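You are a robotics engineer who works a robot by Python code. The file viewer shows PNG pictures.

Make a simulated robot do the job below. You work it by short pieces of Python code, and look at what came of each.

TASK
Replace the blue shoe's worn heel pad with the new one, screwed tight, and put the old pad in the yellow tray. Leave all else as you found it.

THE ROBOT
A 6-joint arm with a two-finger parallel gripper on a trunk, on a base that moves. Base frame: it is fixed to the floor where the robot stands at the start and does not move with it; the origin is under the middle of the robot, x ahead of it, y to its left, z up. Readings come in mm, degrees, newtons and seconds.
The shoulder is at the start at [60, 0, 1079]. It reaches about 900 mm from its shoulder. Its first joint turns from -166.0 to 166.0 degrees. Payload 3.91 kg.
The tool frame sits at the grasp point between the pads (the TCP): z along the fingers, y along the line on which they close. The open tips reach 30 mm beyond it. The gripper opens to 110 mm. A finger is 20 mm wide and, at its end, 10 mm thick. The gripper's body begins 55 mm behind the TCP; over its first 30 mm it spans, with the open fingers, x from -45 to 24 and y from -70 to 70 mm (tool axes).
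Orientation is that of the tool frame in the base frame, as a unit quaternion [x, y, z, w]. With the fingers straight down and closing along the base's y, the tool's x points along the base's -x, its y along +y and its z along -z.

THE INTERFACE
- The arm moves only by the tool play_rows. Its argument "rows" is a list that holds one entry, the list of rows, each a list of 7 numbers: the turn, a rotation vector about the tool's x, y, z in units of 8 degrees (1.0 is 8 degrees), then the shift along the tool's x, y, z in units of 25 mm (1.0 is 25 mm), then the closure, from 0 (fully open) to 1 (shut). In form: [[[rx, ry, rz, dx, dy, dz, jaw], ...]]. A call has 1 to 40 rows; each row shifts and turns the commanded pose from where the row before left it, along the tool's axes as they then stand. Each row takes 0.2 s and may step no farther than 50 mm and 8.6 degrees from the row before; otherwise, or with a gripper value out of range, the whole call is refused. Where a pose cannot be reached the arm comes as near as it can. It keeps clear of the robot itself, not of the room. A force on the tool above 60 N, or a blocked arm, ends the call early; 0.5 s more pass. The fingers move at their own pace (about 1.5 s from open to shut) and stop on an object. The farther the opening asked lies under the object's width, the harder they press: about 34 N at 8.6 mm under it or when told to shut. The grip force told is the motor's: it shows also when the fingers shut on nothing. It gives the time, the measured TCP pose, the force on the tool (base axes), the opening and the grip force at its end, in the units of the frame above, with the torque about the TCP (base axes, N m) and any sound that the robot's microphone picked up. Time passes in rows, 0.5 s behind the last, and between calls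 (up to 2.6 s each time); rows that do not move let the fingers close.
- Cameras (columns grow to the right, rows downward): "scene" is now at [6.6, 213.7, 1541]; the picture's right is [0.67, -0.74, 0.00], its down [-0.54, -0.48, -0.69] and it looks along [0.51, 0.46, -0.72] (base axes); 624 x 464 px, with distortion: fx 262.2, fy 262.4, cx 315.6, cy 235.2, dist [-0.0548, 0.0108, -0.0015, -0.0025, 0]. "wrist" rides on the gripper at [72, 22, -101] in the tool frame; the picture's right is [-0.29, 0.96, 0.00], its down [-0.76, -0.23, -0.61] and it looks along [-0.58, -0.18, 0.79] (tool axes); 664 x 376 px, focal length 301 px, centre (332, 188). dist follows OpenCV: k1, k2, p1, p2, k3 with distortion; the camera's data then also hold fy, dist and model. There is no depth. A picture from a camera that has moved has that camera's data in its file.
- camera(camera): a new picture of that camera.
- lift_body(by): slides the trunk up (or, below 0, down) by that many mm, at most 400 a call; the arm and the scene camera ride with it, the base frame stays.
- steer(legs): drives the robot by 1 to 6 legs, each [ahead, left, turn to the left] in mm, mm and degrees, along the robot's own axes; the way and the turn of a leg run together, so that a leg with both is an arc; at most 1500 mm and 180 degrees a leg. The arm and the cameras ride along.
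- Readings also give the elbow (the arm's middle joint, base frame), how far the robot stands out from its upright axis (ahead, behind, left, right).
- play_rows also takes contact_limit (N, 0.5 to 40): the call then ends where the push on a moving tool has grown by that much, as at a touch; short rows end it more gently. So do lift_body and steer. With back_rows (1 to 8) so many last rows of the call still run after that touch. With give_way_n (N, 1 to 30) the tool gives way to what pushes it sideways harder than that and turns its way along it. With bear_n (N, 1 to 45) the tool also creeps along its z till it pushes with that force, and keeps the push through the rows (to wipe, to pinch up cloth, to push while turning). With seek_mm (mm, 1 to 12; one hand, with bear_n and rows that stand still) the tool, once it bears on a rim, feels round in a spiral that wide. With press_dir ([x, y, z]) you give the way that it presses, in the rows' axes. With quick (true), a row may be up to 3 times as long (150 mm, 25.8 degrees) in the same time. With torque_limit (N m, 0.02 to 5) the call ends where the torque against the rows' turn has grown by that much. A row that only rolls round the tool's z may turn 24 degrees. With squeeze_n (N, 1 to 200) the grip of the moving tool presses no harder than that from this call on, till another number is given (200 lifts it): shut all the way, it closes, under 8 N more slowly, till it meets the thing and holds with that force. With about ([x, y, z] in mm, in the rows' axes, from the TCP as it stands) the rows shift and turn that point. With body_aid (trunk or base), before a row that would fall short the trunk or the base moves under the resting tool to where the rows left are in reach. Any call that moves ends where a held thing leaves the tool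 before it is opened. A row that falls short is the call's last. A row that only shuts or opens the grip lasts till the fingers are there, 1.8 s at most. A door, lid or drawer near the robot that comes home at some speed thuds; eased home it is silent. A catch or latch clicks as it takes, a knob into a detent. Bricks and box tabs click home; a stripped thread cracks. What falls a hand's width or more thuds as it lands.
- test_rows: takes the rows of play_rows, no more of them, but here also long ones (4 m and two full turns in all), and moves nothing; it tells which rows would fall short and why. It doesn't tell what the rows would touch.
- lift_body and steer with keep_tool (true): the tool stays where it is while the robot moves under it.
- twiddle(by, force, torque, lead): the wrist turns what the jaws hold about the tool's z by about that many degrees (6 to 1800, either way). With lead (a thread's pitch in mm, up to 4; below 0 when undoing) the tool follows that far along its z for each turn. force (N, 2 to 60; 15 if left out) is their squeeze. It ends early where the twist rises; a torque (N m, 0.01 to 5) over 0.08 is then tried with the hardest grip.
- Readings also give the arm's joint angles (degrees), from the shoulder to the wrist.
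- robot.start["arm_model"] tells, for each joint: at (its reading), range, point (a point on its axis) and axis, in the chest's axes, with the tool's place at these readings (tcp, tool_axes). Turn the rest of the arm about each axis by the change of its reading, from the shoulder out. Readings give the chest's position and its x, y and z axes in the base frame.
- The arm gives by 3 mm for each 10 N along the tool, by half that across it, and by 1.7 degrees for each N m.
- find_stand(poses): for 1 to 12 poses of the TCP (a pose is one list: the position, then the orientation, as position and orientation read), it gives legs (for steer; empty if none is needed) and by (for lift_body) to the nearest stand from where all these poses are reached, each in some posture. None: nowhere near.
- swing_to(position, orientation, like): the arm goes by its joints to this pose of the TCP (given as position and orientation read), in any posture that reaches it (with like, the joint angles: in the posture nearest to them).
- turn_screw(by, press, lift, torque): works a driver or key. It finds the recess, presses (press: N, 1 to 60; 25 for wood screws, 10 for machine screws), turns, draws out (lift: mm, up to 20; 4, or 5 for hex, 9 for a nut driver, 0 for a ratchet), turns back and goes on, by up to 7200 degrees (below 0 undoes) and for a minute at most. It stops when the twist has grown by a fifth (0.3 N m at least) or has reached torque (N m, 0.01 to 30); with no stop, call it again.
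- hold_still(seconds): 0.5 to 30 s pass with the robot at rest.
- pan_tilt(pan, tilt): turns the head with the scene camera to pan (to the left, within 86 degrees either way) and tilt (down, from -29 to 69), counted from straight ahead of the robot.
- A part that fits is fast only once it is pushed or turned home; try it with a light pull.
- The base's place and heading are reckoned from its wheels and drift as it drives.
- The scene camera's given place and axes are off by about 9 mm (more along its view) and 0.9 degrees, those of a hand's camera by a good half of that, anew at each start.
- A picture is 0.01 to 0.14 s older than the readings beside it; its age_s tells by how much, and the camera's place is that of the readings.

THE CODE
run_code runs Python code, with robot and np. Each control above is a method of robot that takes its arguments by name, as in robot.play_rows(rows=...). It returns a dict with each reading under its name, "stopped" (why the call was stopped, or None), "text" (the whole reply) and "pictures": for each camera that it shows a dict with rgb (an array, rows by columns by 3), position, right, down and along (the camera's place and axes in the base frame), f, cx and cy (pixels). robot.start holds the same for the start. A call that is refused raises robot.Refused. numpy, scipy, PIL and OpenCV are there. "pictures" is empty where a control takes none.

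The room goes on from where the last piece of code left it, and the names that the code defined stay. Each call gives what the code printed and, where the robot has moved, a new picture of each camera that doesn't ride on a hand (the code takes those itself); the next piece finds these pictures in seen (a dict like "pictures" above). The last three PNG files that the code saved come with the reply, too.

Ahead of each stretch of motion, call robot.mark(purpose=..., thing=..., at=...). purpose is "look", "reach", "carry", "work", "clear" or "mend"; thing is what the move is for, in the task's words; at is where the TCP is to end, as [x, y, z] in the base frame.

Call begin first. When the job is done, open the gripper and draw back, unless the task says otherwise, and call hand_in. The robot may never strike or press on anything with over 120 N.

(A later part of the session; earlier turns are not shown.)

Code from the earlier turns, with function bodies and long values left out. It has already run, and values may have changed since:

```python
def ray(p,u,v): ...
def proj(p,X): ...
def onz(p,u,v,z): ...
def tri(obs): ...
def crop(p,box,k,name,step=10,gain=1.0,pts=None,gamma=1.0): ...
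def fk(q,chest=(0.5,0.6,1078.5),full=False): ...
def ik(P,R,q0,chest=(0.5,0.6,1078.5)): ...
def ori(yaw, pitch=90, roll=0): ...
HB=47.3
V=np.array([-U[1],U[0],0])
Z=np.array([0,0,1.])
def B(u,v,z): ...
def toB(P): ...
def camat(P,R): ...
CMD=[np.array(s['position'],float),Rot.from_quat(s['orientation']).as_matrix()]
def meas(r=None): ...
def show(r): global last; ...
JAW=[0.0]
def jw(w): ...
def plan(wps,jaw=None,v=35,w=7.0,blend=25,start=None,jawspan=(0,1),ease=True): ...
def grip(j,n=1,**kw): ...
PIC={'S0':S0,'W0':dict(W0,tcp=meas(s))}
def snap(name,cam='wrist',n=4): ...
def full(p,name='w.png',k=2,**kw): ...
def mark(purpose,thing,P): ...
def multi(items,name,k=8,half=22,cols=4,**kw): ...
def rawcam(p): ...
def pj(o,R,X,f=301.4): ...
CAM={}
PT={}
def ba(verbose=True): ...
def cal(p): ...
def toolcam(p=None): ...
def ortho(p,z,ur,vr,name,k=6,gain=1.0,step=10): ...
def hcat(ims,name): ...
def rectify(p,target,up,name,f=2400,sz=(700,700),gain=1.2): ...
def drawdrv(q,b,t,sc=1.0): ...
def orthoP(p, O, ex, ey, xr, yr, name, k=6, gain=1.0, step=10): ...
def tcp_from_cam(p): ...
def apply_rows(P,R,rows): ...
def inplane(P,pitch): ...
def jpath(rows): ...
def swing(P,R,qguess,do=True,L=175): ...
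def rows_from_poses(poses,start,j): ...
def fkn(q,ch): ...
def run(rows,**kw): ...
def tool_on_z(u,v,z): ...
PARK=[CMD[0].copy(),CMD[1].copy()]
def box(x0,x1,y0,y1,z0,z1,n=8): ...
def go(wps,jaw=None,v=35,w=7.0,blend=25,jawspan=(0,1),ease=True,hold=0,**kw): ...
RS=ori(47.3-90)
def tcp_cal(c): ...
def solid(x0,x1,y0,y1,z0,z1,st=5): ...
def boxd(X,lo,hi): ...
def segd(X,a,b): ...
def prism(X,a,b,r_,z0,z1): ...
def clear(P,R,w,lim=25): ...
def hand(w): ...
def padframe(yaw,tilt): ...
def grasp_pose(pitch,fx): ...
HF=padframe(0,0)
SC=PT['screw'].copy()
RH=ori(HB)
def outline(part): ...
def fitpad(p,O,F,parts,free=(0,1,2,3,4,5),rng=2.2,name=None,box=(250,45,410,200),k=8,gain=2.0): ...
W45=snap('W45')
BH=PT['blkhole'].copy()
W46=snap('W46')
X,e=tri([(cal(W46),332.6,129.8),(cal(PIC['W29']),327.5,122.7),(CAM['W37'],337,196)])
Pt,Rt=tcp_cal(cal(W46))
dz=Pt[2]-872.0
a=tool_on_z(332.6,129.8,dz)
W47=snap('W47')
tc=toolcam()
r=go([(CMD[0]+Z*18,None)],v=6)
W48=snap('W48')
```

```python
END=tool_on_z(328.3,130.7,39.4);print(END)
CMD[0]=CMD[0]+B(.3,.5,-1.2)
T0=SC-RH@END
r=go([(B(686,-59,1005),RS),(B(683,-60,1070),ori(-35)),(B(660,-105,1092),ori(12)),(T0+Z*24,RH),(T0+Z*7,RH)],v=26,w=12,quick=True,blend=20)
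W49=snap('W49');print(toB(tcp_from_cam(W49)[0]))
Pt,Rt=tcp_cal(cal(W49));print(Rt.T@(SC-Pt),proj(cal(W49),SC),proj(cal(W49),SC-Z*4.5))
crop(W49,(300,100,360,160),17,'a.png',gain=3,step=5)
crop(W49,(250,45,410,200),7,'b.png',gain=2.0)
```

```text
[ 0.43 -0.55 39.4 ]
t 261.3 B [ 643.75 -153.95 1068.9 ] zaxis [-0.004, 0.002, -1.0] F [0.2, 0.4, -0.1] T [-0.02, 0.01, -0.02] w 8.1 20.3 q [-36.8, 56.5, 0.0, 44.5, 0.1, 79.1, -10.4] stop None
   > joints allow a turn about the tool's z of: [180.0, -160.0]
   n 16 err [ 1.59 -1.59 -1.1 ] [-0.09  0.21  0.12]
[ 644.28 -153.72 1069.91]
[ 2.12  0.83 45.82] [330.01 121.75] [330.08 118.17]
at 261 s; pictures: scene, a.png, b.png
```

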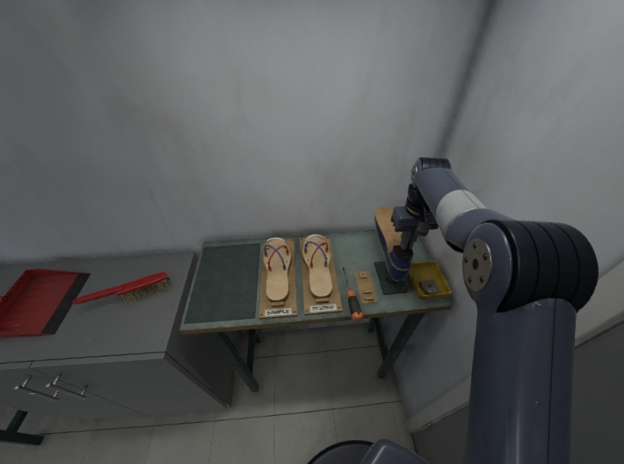

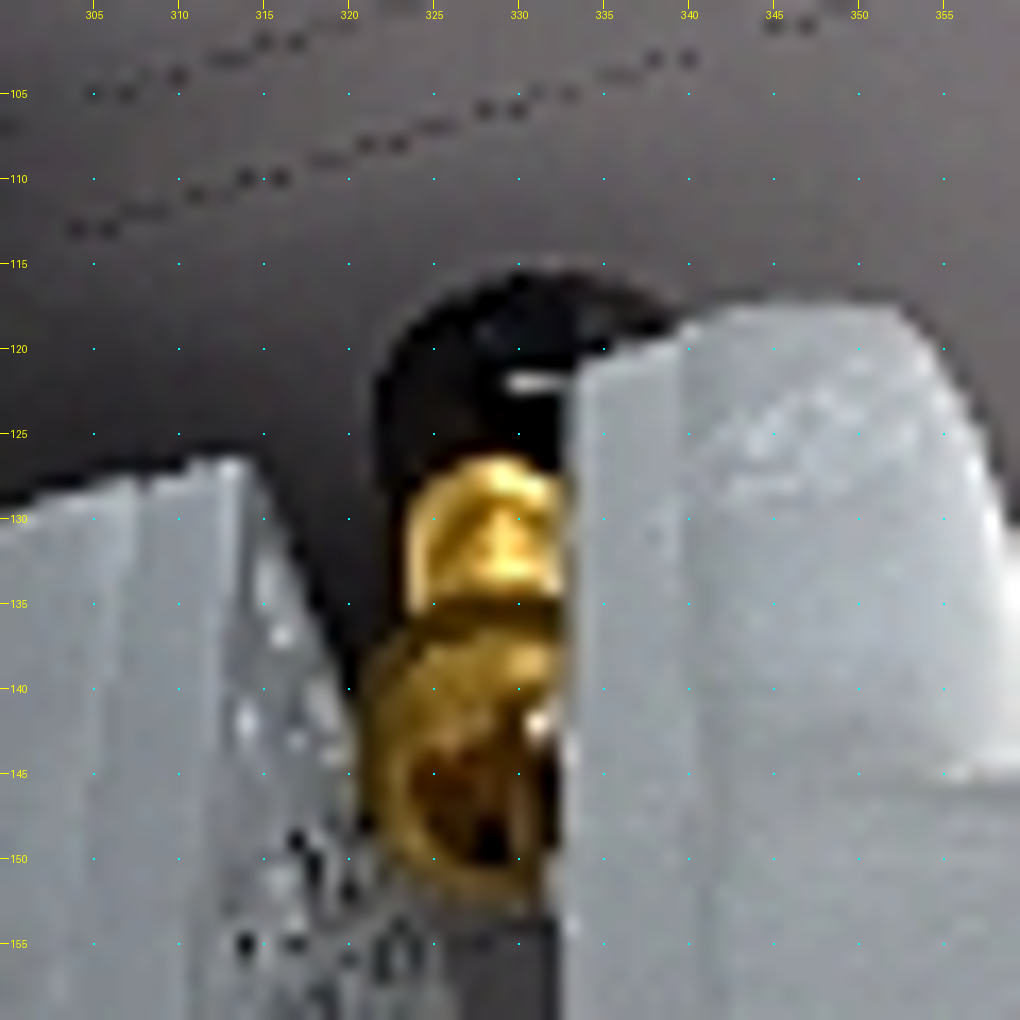

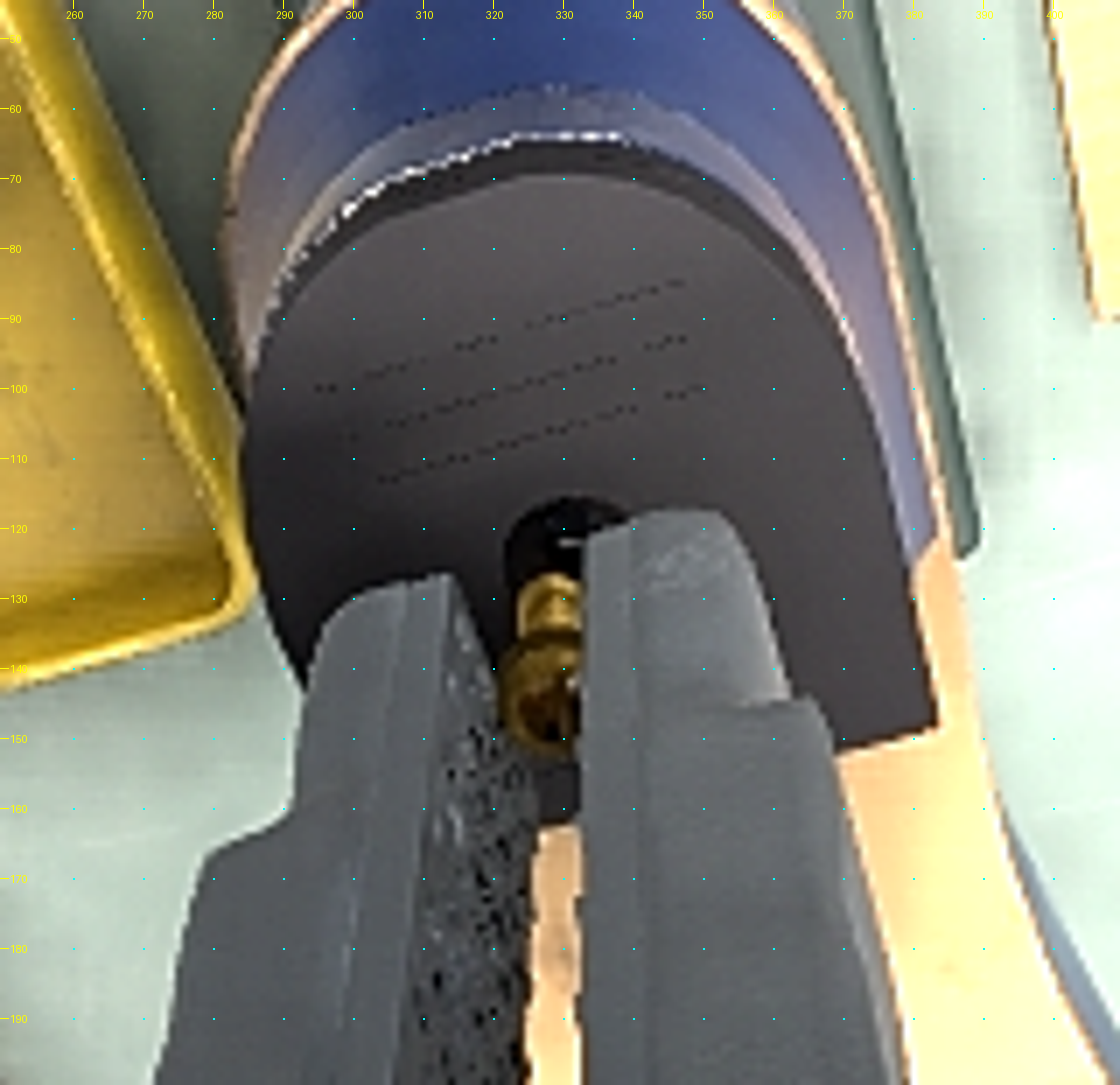

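```python
a=tool_on_z(331.9,125.0,45.4);print(a)
d=a-END+[0,0,2.0]
r=run([[0,0,0,d[0]/25,d[1]/25,d[2]*.3/25,1.0],[0,0,0,0,0,d[2]*.45/25,1.0],[0,0,0,0,0,d[2]*.25/25,1.0]])
W50=snap('W50');print(toB(tcp_from_cam(W50)[0]))
def padfit_simple(p,guess):
    Pt,Rt=tcp_cal(cal(p))
    return fitpad(p,guess,Rt.T@HF,[('arc',0),('left',0)],free=(0,1),rng=2.5)[0]
ref=tool_on_z(332,125.7,43.9);o45=padfit_simple(W45,ref);bias=o45-ref;print('bias',bias)
print(padfit_simple(W49,a)-bias)
print(padfit_simple(W50,END+[0,0,-2.0])-bias,END)
crop(W50,(300,105,360,165),17,'a.png',gain=3,step=5)
```

```text
[ 0.2   1.32 45.4 ]
t 262.2 B [ 642.67 -150.86 1061.4 ] zaxis [-0.004, -0.0, -1.0] F [-0.2, -0.5, 1.0] T [0.02, 0.02, 0.02] w 8.1 20.5 q [-37.1, 56.7, 0.0, 45.4, 0.1, 78.0, -10.0] stop None
   > joints allow a turn about the tool's z of: [180.0, -160.0]
   n 3 err [ 0.28 -0.37 -0.6 ] [0.01 0.26 0.12]
[ 642.45 -151.99 1061.69]
fit [-0.52  0.29  0.    0.    0.    0.  ] origin [ 1.01  1.76 43.9 ] n 43 50 rms 0.64
bias [ 0.51  0.3  -0.  ]
fit [-0.52  0.22  0.    0.    0.    0.  ] origin [ 0.72  1.53 45.4 ] n 43 50 rms 0.8
[ 0.21  1.24 45.4 ]
fit [-0.  -0.9  0.   0.   0.   0. ] origin [ 0.43 -1.46 37.4 ] n 47 50 rms 0.69
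[-0.08 -1.75 37.4 ] [ 0.43 -0.55 39.4 ]
at 262 s; pictures: scene, a.png
```

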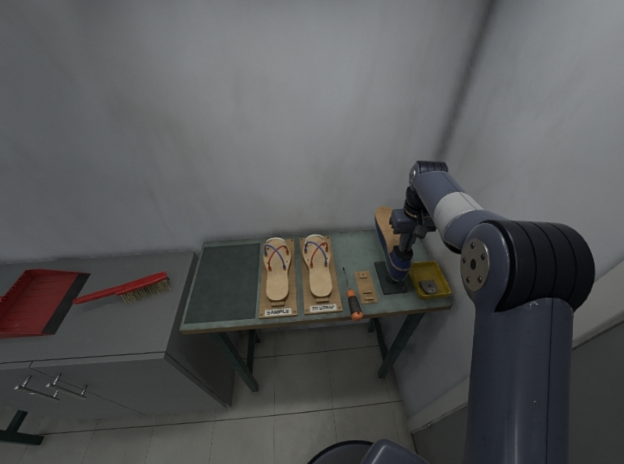

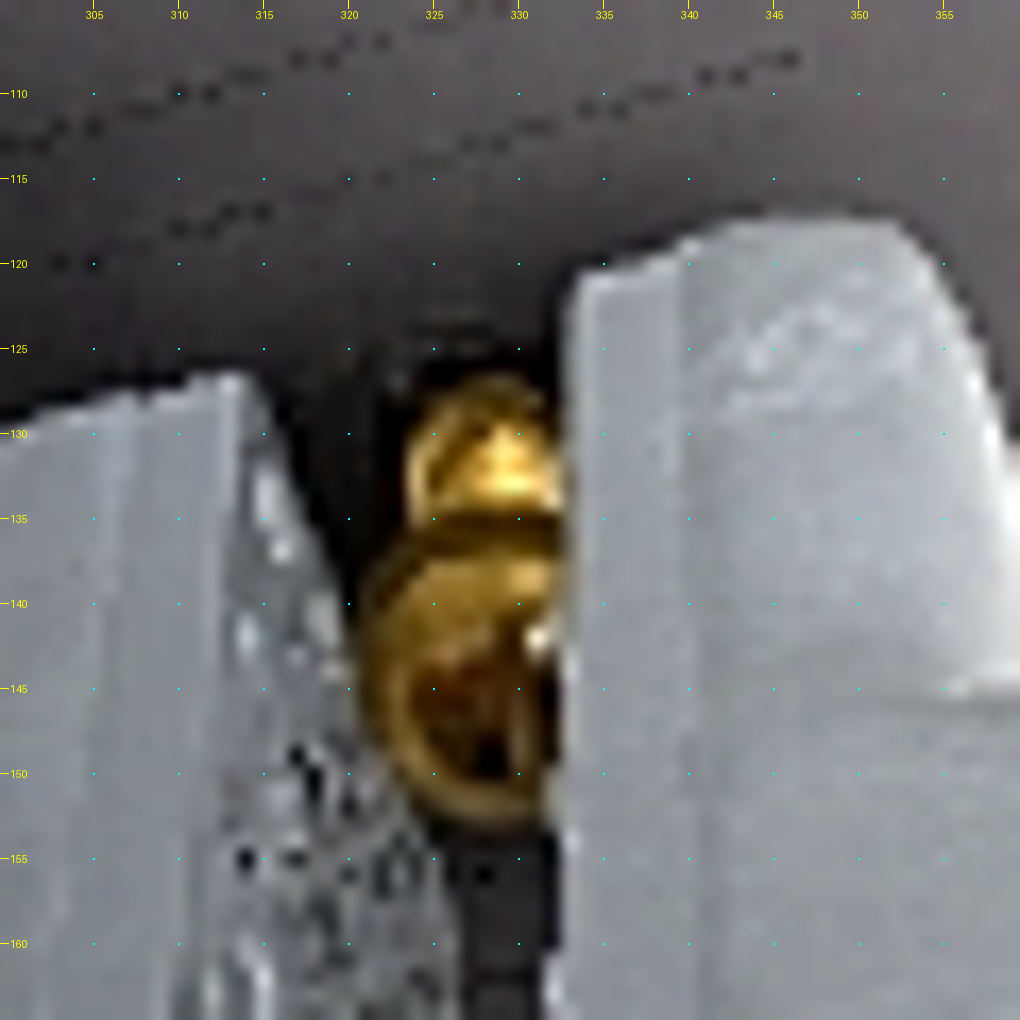

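```python
r=run([[0,0,0,-.35/25,-.9/25,1.0/25,1.0]])
W51=snap('W51');print(toB(tcp_from_cam(W51)[0]))
e=padfit_simple(W51,END+[0,0,-3.0])-bias-END;print(e)
if np.hypot(e[0],e[1])<.45:
    r=go([(CMD[0]-Z*9,None)],v=1.3,ease=False,contact_limit=2.5)
W52=snap('W52');print(toB(tcp_from_cam(W52)[0]))
crop(W52,(300,105,360,165),17,'a.png',gain=3,step=5)
```

```text
t 262.7 B [ 642.14 -151.76 1061.7 ] zaxis [-0.004, -0.0, -1.0] F [0.1, 0.5, -1.1] T [0.01, 0.02, 0.0] w 8.1 20.3 q [-37.1, 56.6, 0.0, 45.7, 0.1, 77.9, -10.1] stop None
   > joints allow a turn about the tool's z of: [180.0, -160.0]
   n 1 err [-0.6  -0.37  0.7 ] [0.01 0.26 0.12]
[ 641.63 -151.55 1061.61]
fit [ 0.55 -0.26  0.    0.    0.    0.  ] origin [-0.13 -0.81 36.4 ] n 46 50 rms 0.64
[-1.07 -0.55 -3.  ]
[ 641.63 -151.55 1061.61]
at 263 s; pictures: scene, a.png
```

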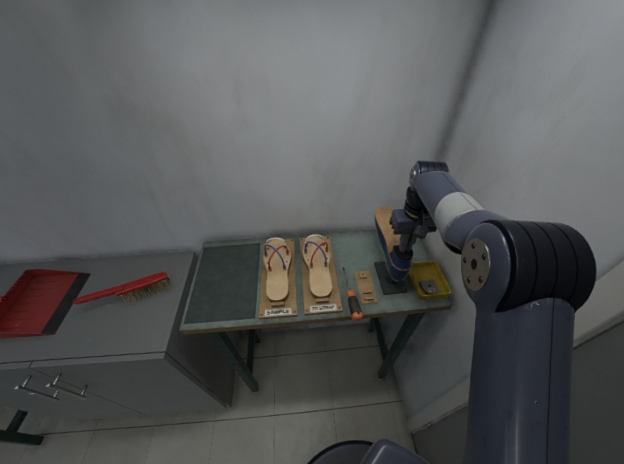

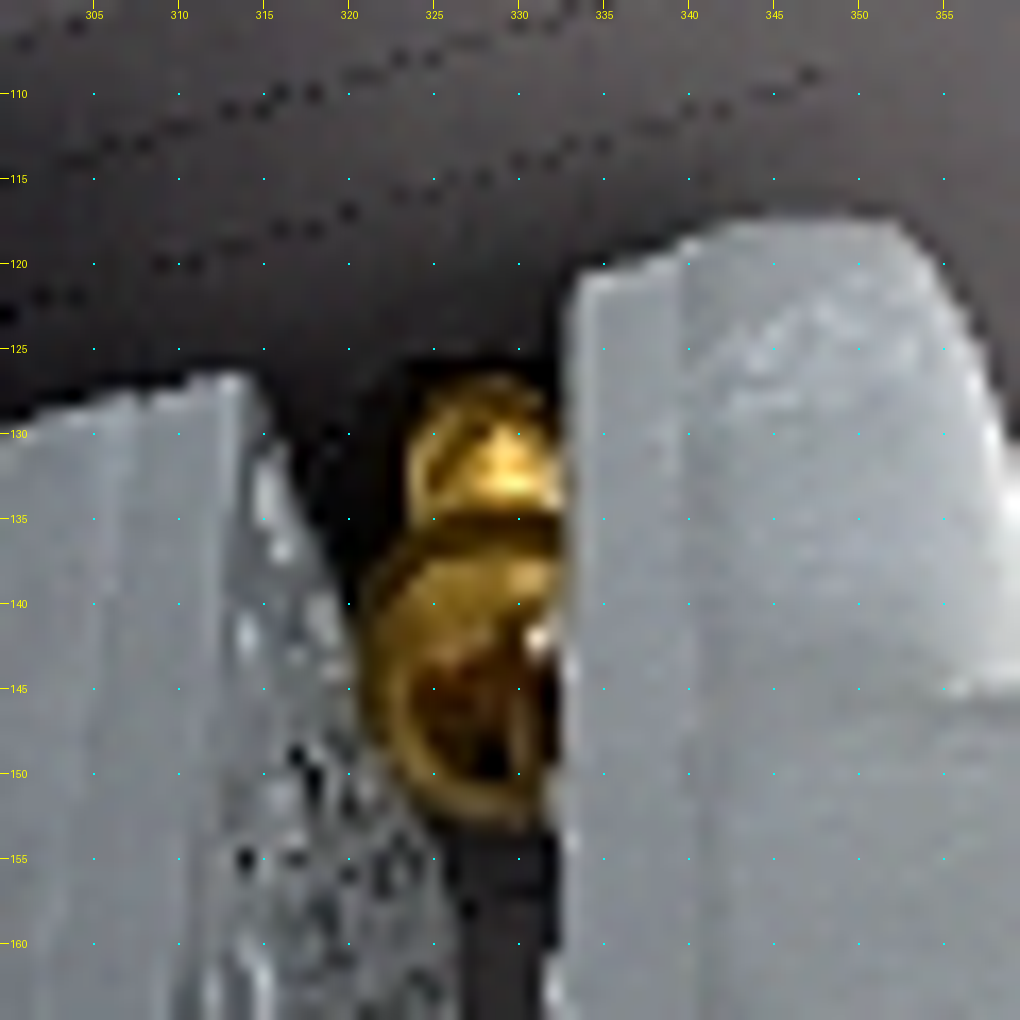

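```python
rows=[[0,0,0,-1.0/25,-.55/25,1.0/25,1.0]]+[[0,0,0,0,0,1.3/25,1.0]]*7
r=run(rows,contact_limit=2.5)
W52=snap('W52');print(toB(tcp_from_cam(W52)[0]))
dz=tcp_cal(cal(W52))[0][2]-SC[2]
e=padfit_simple(W52,np.array([END[0],END[1],dz]))-bias-END;print(e)
crop(W52,(300,105,360,165),17,'a.png',gain=3,step=5)
```

```text
t 264.5 B [ 641.96 -154.51 1055.8 ] zaxis [-0.007, -0.001, -1.0] F [-1.3, -2.4, -2.3] T [-0.1, 0.02, 0.03] w 8.1 20.4 q [-37.0, 57.2, 0.0, 45.4, -0.1, 77.6, -10.1] stop stopped in row 6: the force on the tool changed by as much as was asked; the commanded pose now lies on the row's line, as far along as the tool got
   > joints allow a turn about the tool's z of: [180.0, -160.0]
   > stopped in row 6: the force on the tool changed by as much as was asked; the commanded pose now lies on the row's line, as far along as the tool got
   n 8 err [-1.78 -2.57  4.9 ] [0.07 0.41 0.17]
[ 643.   -152.64 1054.82]
fit [-0.07  1.    0.    0.    0.    0.  ] origin [ 0.5   0.44 31.71] n 46 50 rms 0.6
[-0.44  0.7  -7.69]
at 264 s; pictures: scene, a.png
```

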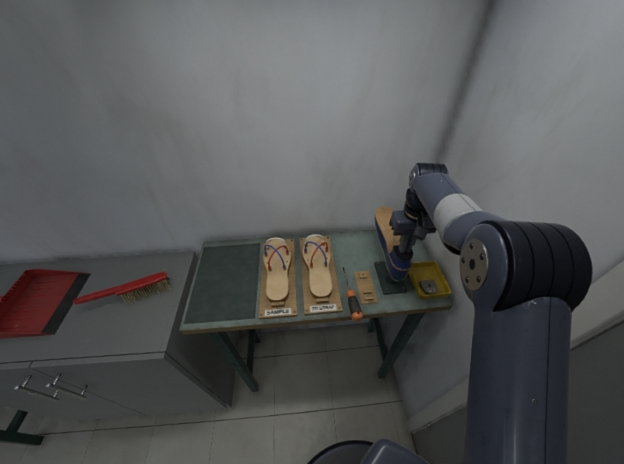

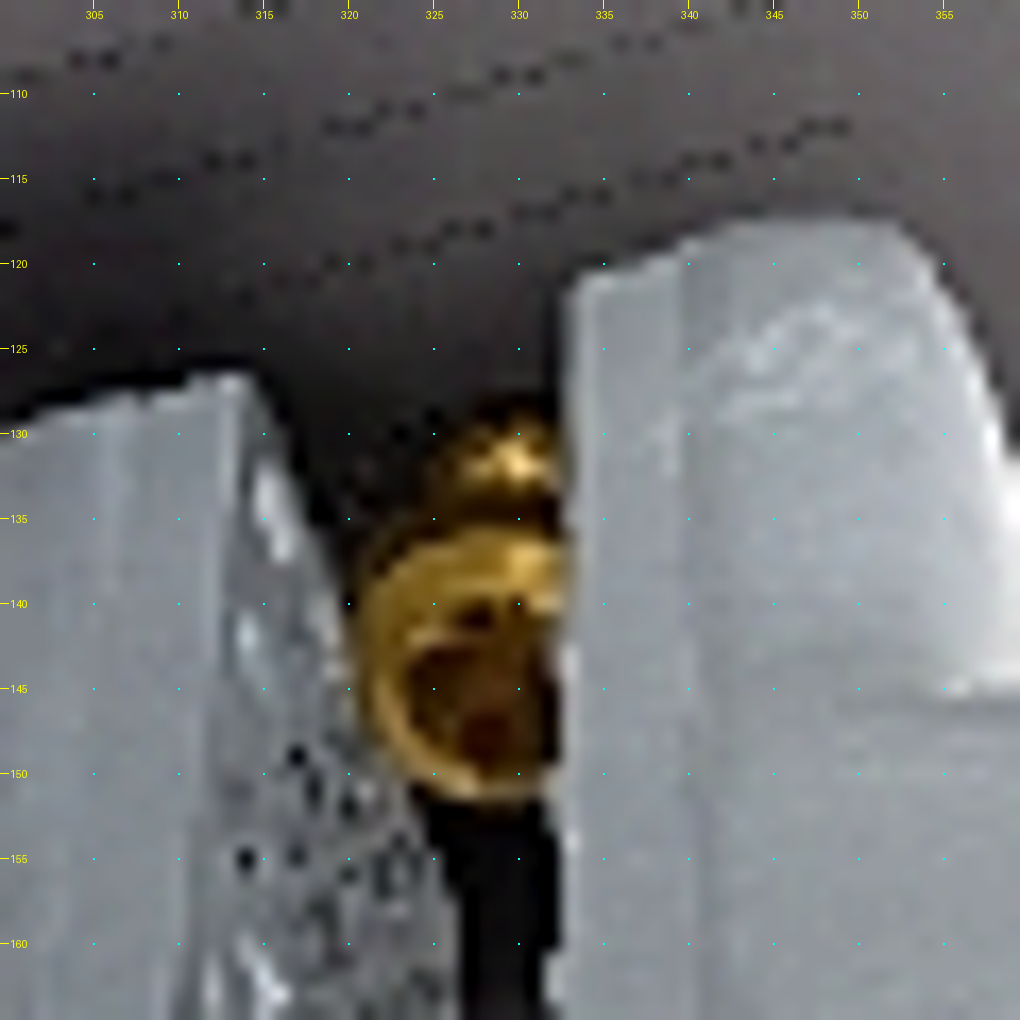

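```python
mark('work','heel screw',CMD[0]-Z*1)
r=robot.twiddle(by=400,force=15,lead=1.0);show(r);CMD[:]=meas(r);JAW[0]=jw(r['gripper_width'])
W53=snap('W53');print(toB(tcp_from_cam(W53)[0]))
crop(W53,(260,60,400,200),7,'a.png',gain=2.2)
```

```text
t 281.0 B [ 641.94 -153.16 1053.4 ] zaxis [0.004, 0.002, -1.0] F [-1.3, 0.1, 0.2] T [0.02, 0.01, 0.0] w 14.7 0.0 q [-36.9, 56.9, 0.0, 46.5, 0.1, 76.3, 29.8] stop None
   > mean force: [-0.06, -0.49, 0.09]
   > fingers rolled: 400.0
   > strokes: 4
[ 641.61 -152.06 1052.81]
at 281 s; pictures: scene, a.png
```

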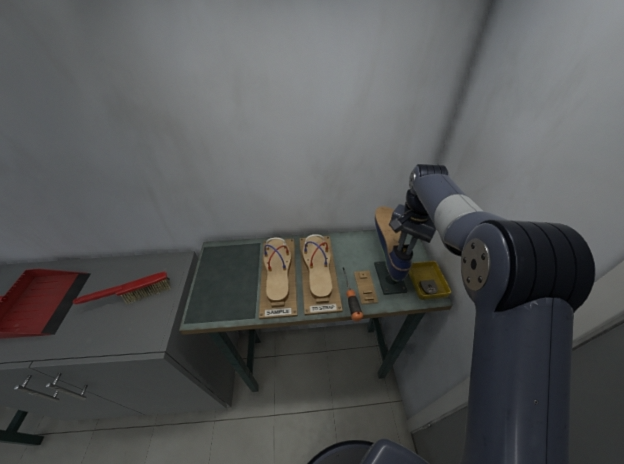

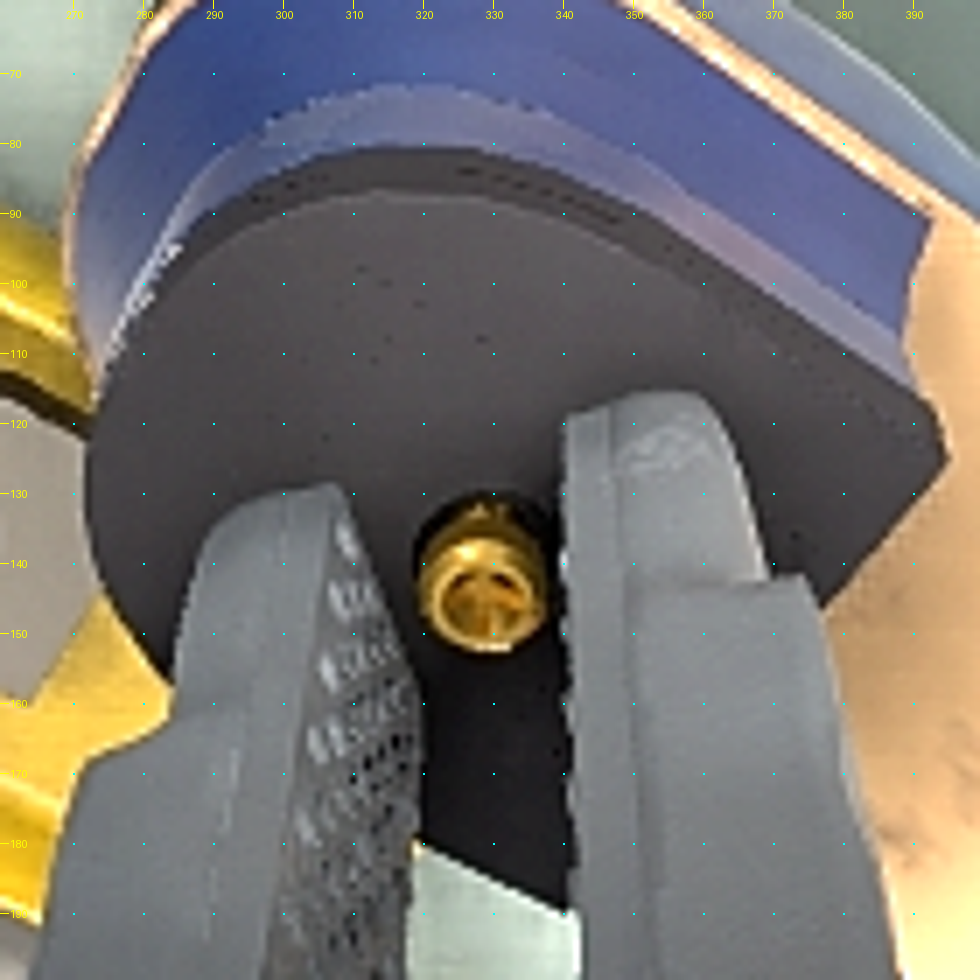

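```python
mark('clear','heel screw',CMD[0]+Z*25)
r=go([(CMD[0]+Z*22,None)],v=14,jaw=jw(46))
mark('reach','screwdriver',PARK[0])
Pa=B(540,-15,950);Pb=B(575,-35,1040)
r=go([(B(610,-85,1082),ori(40,84)),(Pb,inplane(Pb,66)),(Pa,inplane(Pa,25)),(B(528,-12,902),ori(50.4,8))],v=30,w=8,blend=30)
W54=snap('W54');c=cal(W54);print(toB(c['position']),toB(tcp_from_cam(W54)[0]),toB(PARK[0]))
orthoP(c,B(534,0,0),-V,Z,(-35,65),(835,905),'a.png',12,1.6,5)
S54=snap('S54','scene');crop(S54,(300,250,420,360),9,'b.png',gain=1.5)
```

```text
t 282.1 B [ 642.24 -154.38 1075.9 ] zaxis [0.003, 0.003, -1.0] F [-0.9, -0.2, -0.4] T [0.02, -0.02, 0.0] w 46.0 0.1 q [-36.9, 55.6, 0.0, 44.7, 0.1, 79.4, 29.8] stop None
   > joints allow a turn about the tool's z of: [140.0, -200.0]
   n 4 err [ 0.31 -1.22  0.5 ] [-0.01  0.11  0.  ]
t 286.3 B [527.9  -11.15 902.1 ] zaxis [0.989, 0.057, -0.136] F [-0.2, 0.2, -0.2] T [0.02, -0.01, 0.0] w 46.0 0.1 q [-51.2, 75.6, 0.0, 109.6, 0.6, -87.4, -0.1] stop None
   > joints allow a turn about the tool's z of: [170.0, -170.0]
   n 16 err [-0.1   0.85  0.1 ] [-0.17 -0.21 -0.2 ]
[414.85   4.35 846.89] [528.71 -12.92 901.73] [551.98 -10.76 866.94]
at 286 s; pictures: scene, a.png, b.png
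```

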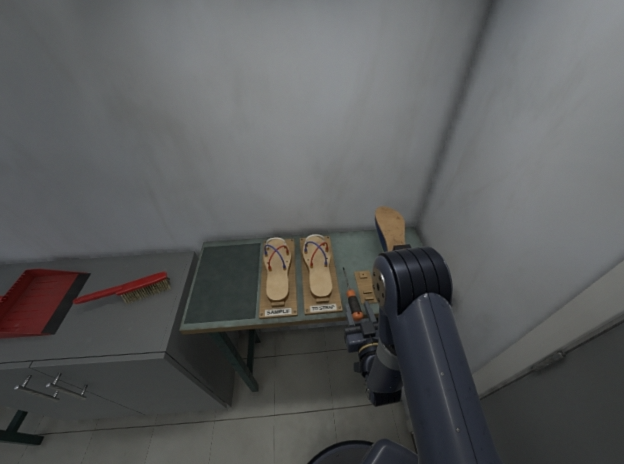

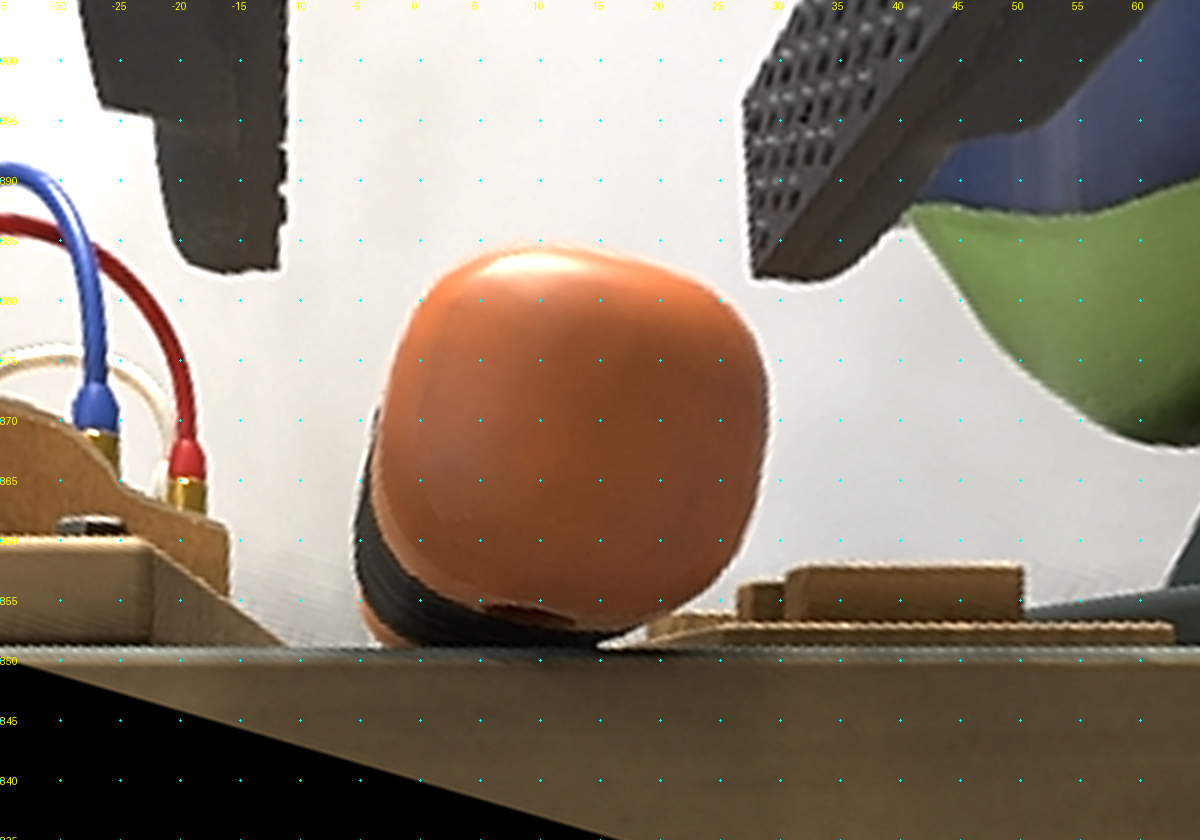

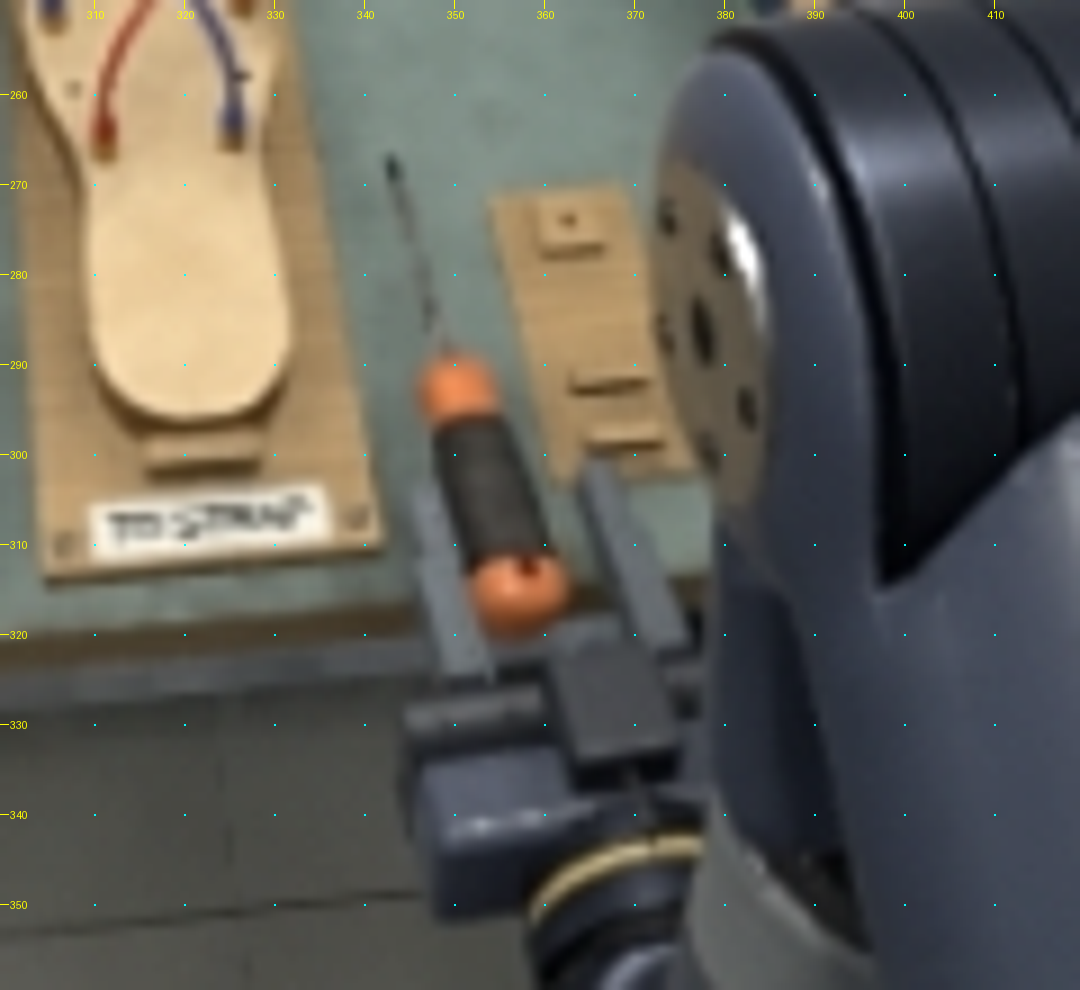

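```python
r=go([(B(540,-12.3,872),ori(50.4,4)),(B(552,-11.7,866.3),ori(50.4,3.2))],jaw=jw(43),v=14,w=4)
r=grip(1.0,4,squeeze_n=200)
W55=snap('W55');print(toB(tcp_from_cam(W55)[0]))
mark('carry','screwdriver',SC+Z*190)
r=go([(B(552,-11.7,892),None)],v=8)
W56=snap('W56');print(toB(tcp_from_cam(W56)[0]))
crop(W56,(220,40,460,280),4,'a.png',gain=2)
```

```text
t 288.0 B [552.79 -11.87 867.  ] zaxis [0.997, 0.057, -0.058] F [-0.1, 0.8, 0.7] T [0.0, 0.0, 0.01] w 43.1 0.1 q [-51.1, 83.5, 0.0, 99.9, 0.4, -90.2, -0.1] stop None
   > joints allow a turn about the tool's z of: [170.0, -170.0]
   n 6 err [ 0.79 -0.17  0.7 ] [-0.19  0.13 -0.23]
t 289.1 B [553.72 -11.41 865.4 ] zaxis [0.997, 0.058, -0.052] F [-0.1, -0.8, 1.0] T [-0.03, 0.01, 0.02] w 32.8 33.8 q [-51.1, 83.8, 0.0, 99.7, 0.5, -90.6, -0.2] stop None
   > mean force: [-0.01, 0.1, 0.06]
   > joints allow a turn about the tool's z of: [170.0, -170.0]
[553.36 -10.84 867.46]
t 290.6 B [551.34 -12.66 891.4 ] zaxis [0.997, 0.06, -0.054] F [-1.0, -0.6, -0.6] T [-0.04, 0.06, 0.01] w 32.8 33.9 q [-50.9, 79.6, 0.0, 103.3, 0.2, -89.9, -0.3] stop None
   > joints allow a turn about the tool's z of: [170.0, -170.0]
   n 6 err [-0.66 -0.96 -0.6 ] [-0.36 -0.09 -0.34]
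[551.02 -11.71 892.76]
at 291 s; pictures: scene, a.png
```

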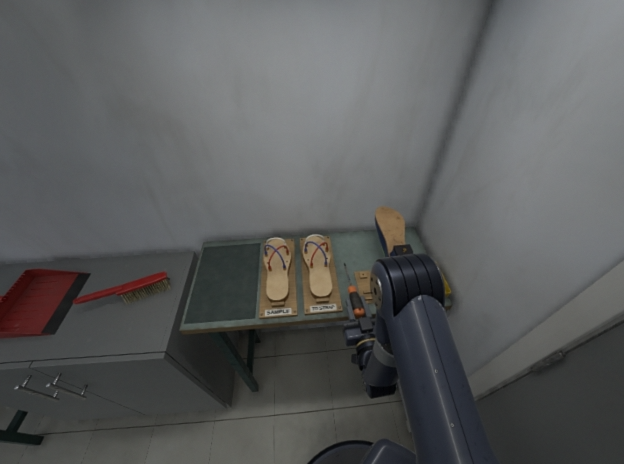

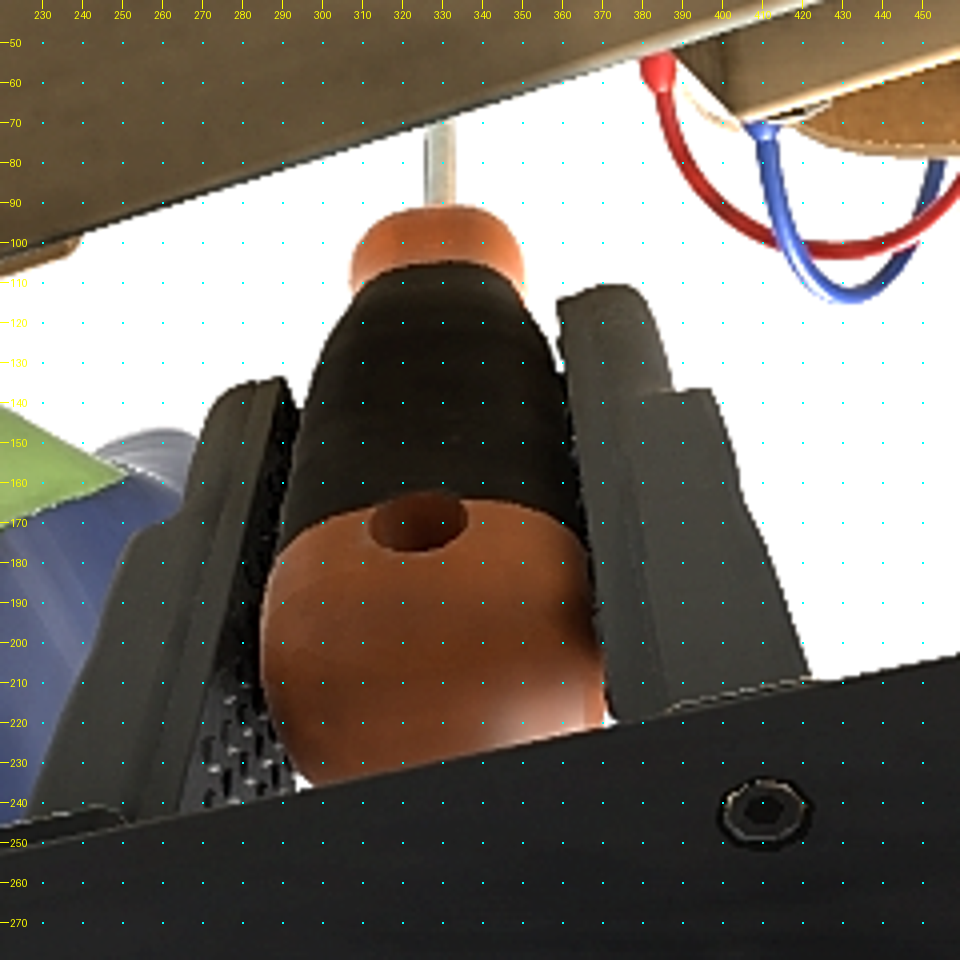

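```python
Pa=B(552,-17,1000);Pb=B(565,-35,1125)
r=go([(Pa,inplane(Pa,17)),(Pb,inplane(Pb,49))],v=28,w=7,blend=40)
W57=snap('W57');c=cal(W57)
d=SC-c['position'];d[2]=0;d/=np.linalg.norm(d)
orthoP(c,SC,np.cross(d,Z),Z,(-35,35),(-35,20),'b.png',16,2.0,5)
if 'out of reach' not in r['text'] and not r['stopped']:
    r=go([(B(612,-88,1230),ori(HB,79)),(B(641.5,-151.5,1226),RH)],v=26,w=6,blend=40)
W58=snap('W58');print(toB(tcp_from_cam(W58)[0]))
crop(W58,(300,25,360,85),16,'a.png',gain=1.8,step=5)
S58=snap('S58','scene');crop(S58,(385,215,435,265),14,'c.png',gain=1.8,step=5)
```

```text
t 293.4 B [ 564.27  -37.88 1125.  ] zaxis [0.66, 0.009, -0.751] F [-0.6, 1.3, -0.8] T [-0.04, 0.03, 0.01] w 32.8 34.3 q [-47.9, 24.1, 0.0, 98.7, 0.8, 15.9, -0.9] stop None
   > joints allow a turn about the tool's z of: [170.0, -170.0]
   n 11 err [-0.73 -2.88  0.  ] [ 0.12 -0.3   0.21]
t 295.7 B [ 642.24 -150.84 1226.6 ] zaxis [0.004, -0.002, -1.0] F [0.2, -0.4, -1.0] T [-0.03, 0.03, 0.0] w 32.8 33.5 q [-37.2, 53.2, 0.0, 23.5, 0.1, 103.0, -10.3] stop None
   > joints allow a turn about the tool's z of: [180.0, -160.0]
   n 10 err [0.74 0.66 0.6 ] [ 0.09 -0.21 -0.09]
[ 642.65 -151.04 1227.22]
at 296 s; pictures: scene, b.png, a.png, c.png
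```

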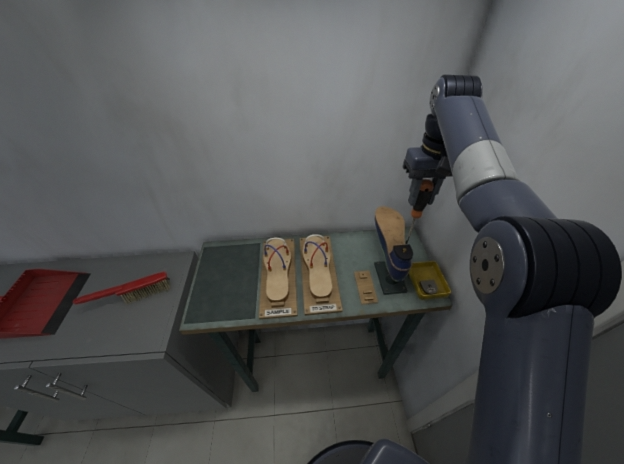

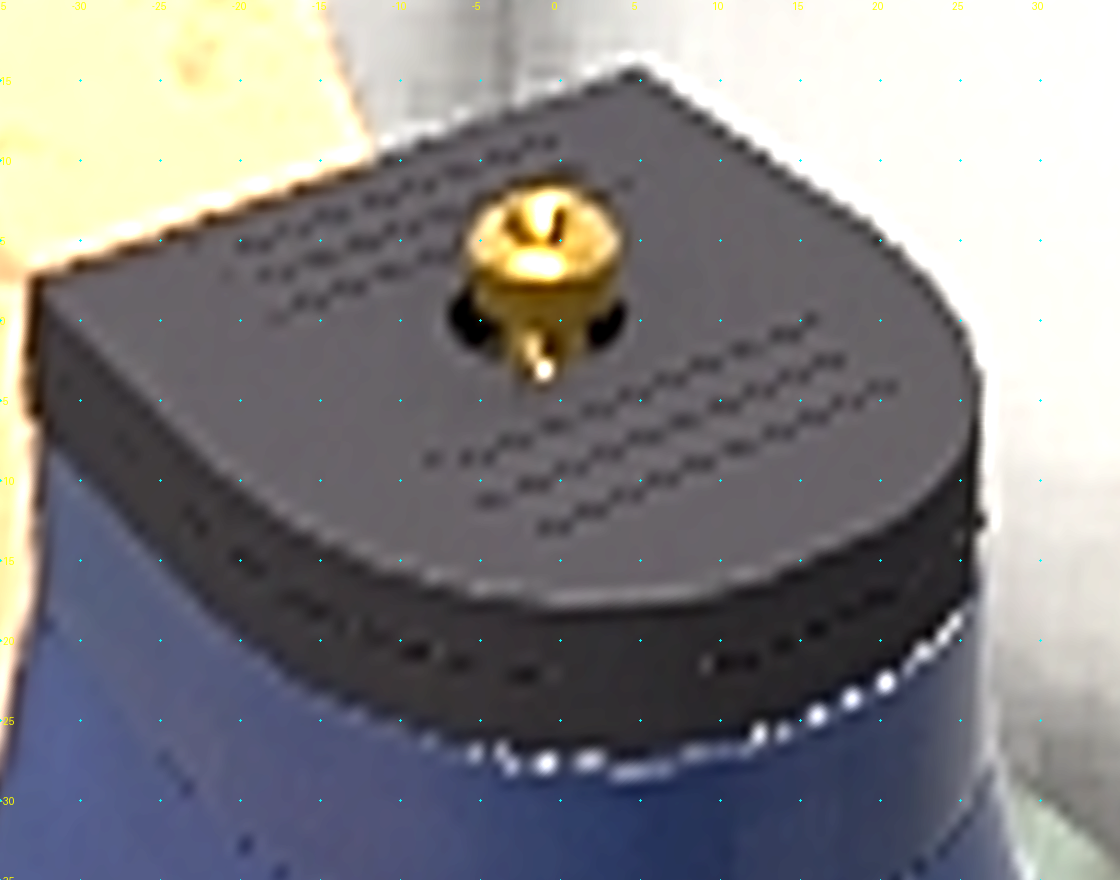

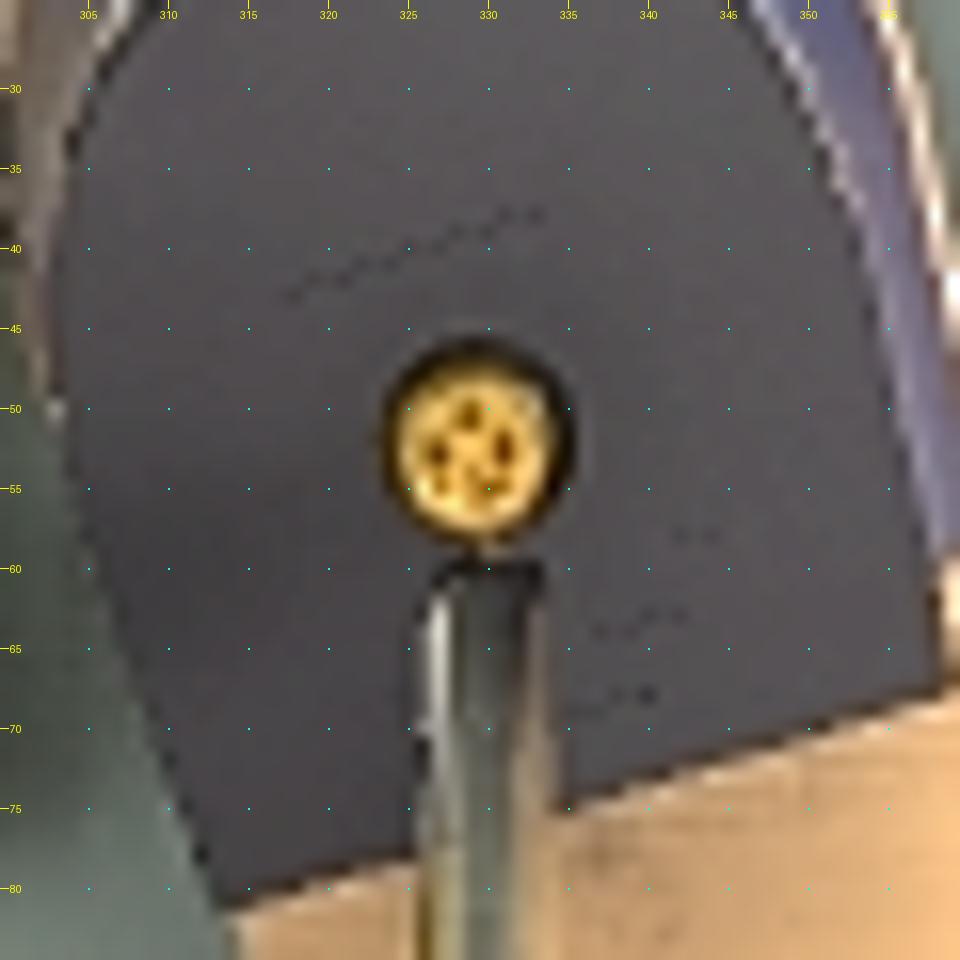

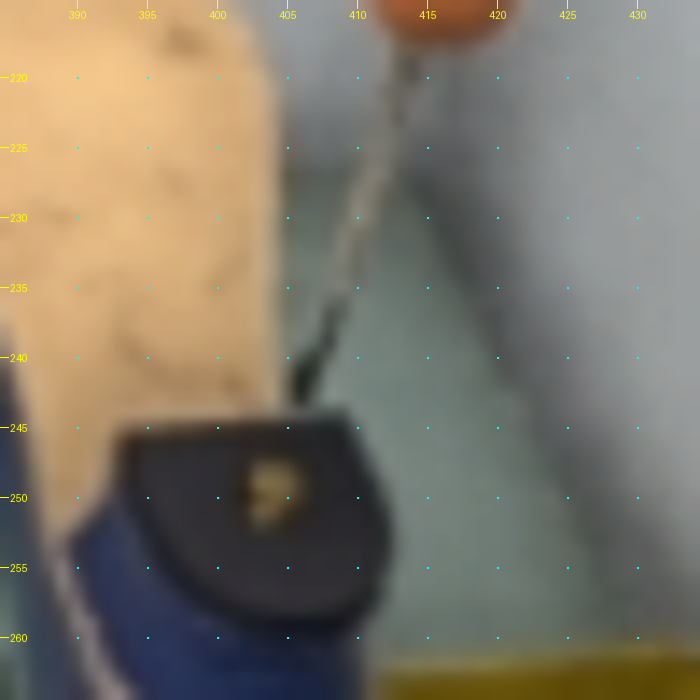

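```python
tip=tool_on_z(329.8,60.2,176.5);hd=tool_on_z(329,52.7,197.2);print(tip,hd)
tgt=CMD[0]+CMD[1]@(hd-tip-[0,0,7])
mark('reach','heel screw',tgt)
r=go([(tgt,None)],v=10)
W59=snap('W59');print(toB(tcp_from_cam(W59)[0]))
crop(W59,(300,25,360,85),16,'a.png',gain=1.8,step=5)
```

```text
[ -0.56  -1.59 176.5 ] [  0.87  -2.17 197.2 ]
t 297.0 B [ 640.41 -152.54 1211.9 ] zaxis [0.004, -0.002, -1.0] F [-1.0, -0.2, -0.6] T [0.0, 0.01, -0.01] w 32.8 33.4 q [-37.0, 52.3, 0.0, 27.5, 0.1, 99.8, -10.5] stop None
   > joints allow a turn about the tool's z of: [180.0, -160.0]
   n 3 err [ 0.33 -0.45 -0.4 ] [ 0.09 -0.21 -0.09]
[ 639.84 -152.87 1212.84]
at 297 s; pictures: scene, a.png
```

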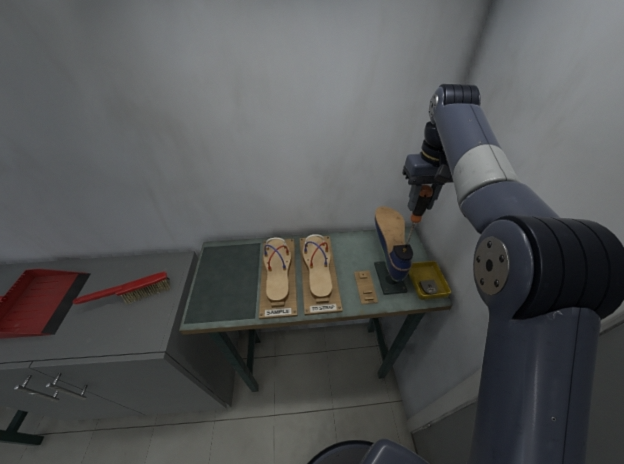

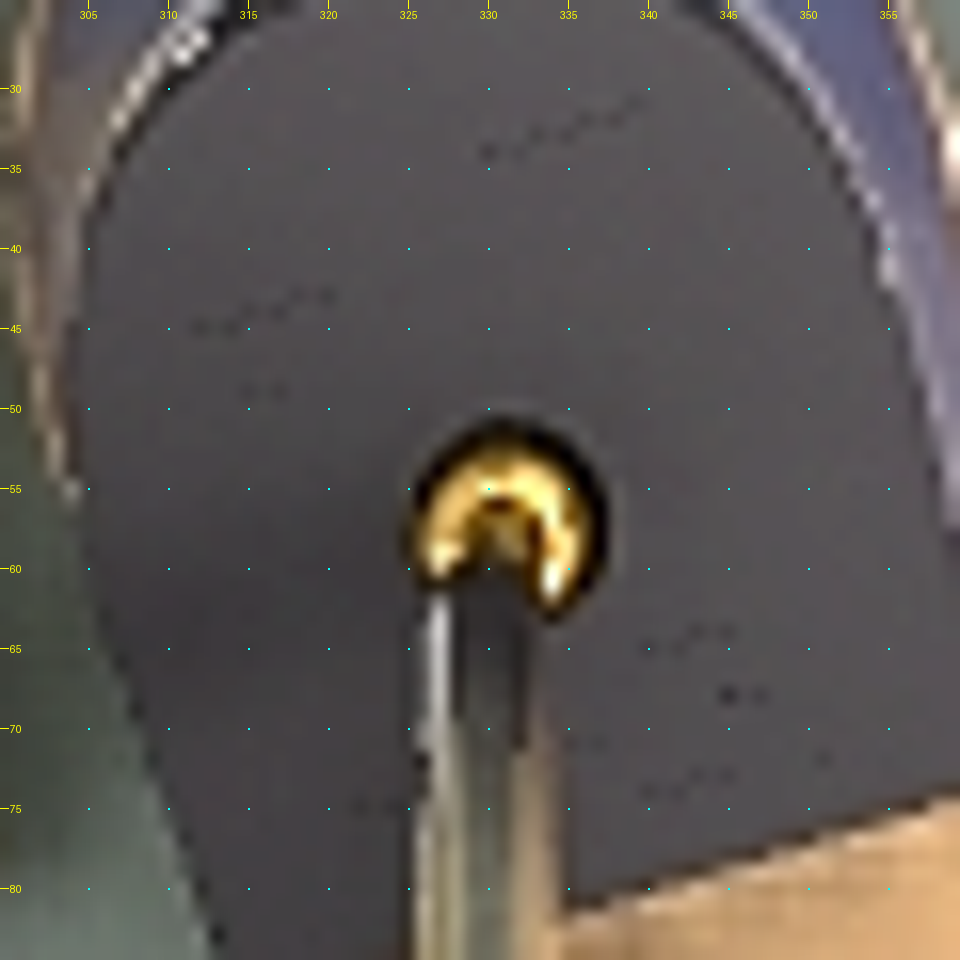

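```python
mark('work','heel screw',CMD[0]-Z*14)
r=robot.turn_screw(by=2400,press=15,lift=4);show(r);CMD[:]=meas(r)
W60=snap('W60');print(toB(tcp_from_cam(W60)[0]))
crop(W60,(285,10,385,110),10,'a.png',gain=1.8)
```

```text
t 351.5 B [ 640.21 -152.18 1203.  ] zaxis [0.002, -0.014, -1.0] F [0.7, 0.0, -1.9] T [-0.01, -0.03, -0.01] w 32.8 33.9 q [-37.3, 52.2, 0.0, 29.4, -0.8, 98.1, 124.8] stop None
   > turned: 618.0
[ 640.46 -151.42 1203.21]
at 352 s; pictures: scene, a.png
```

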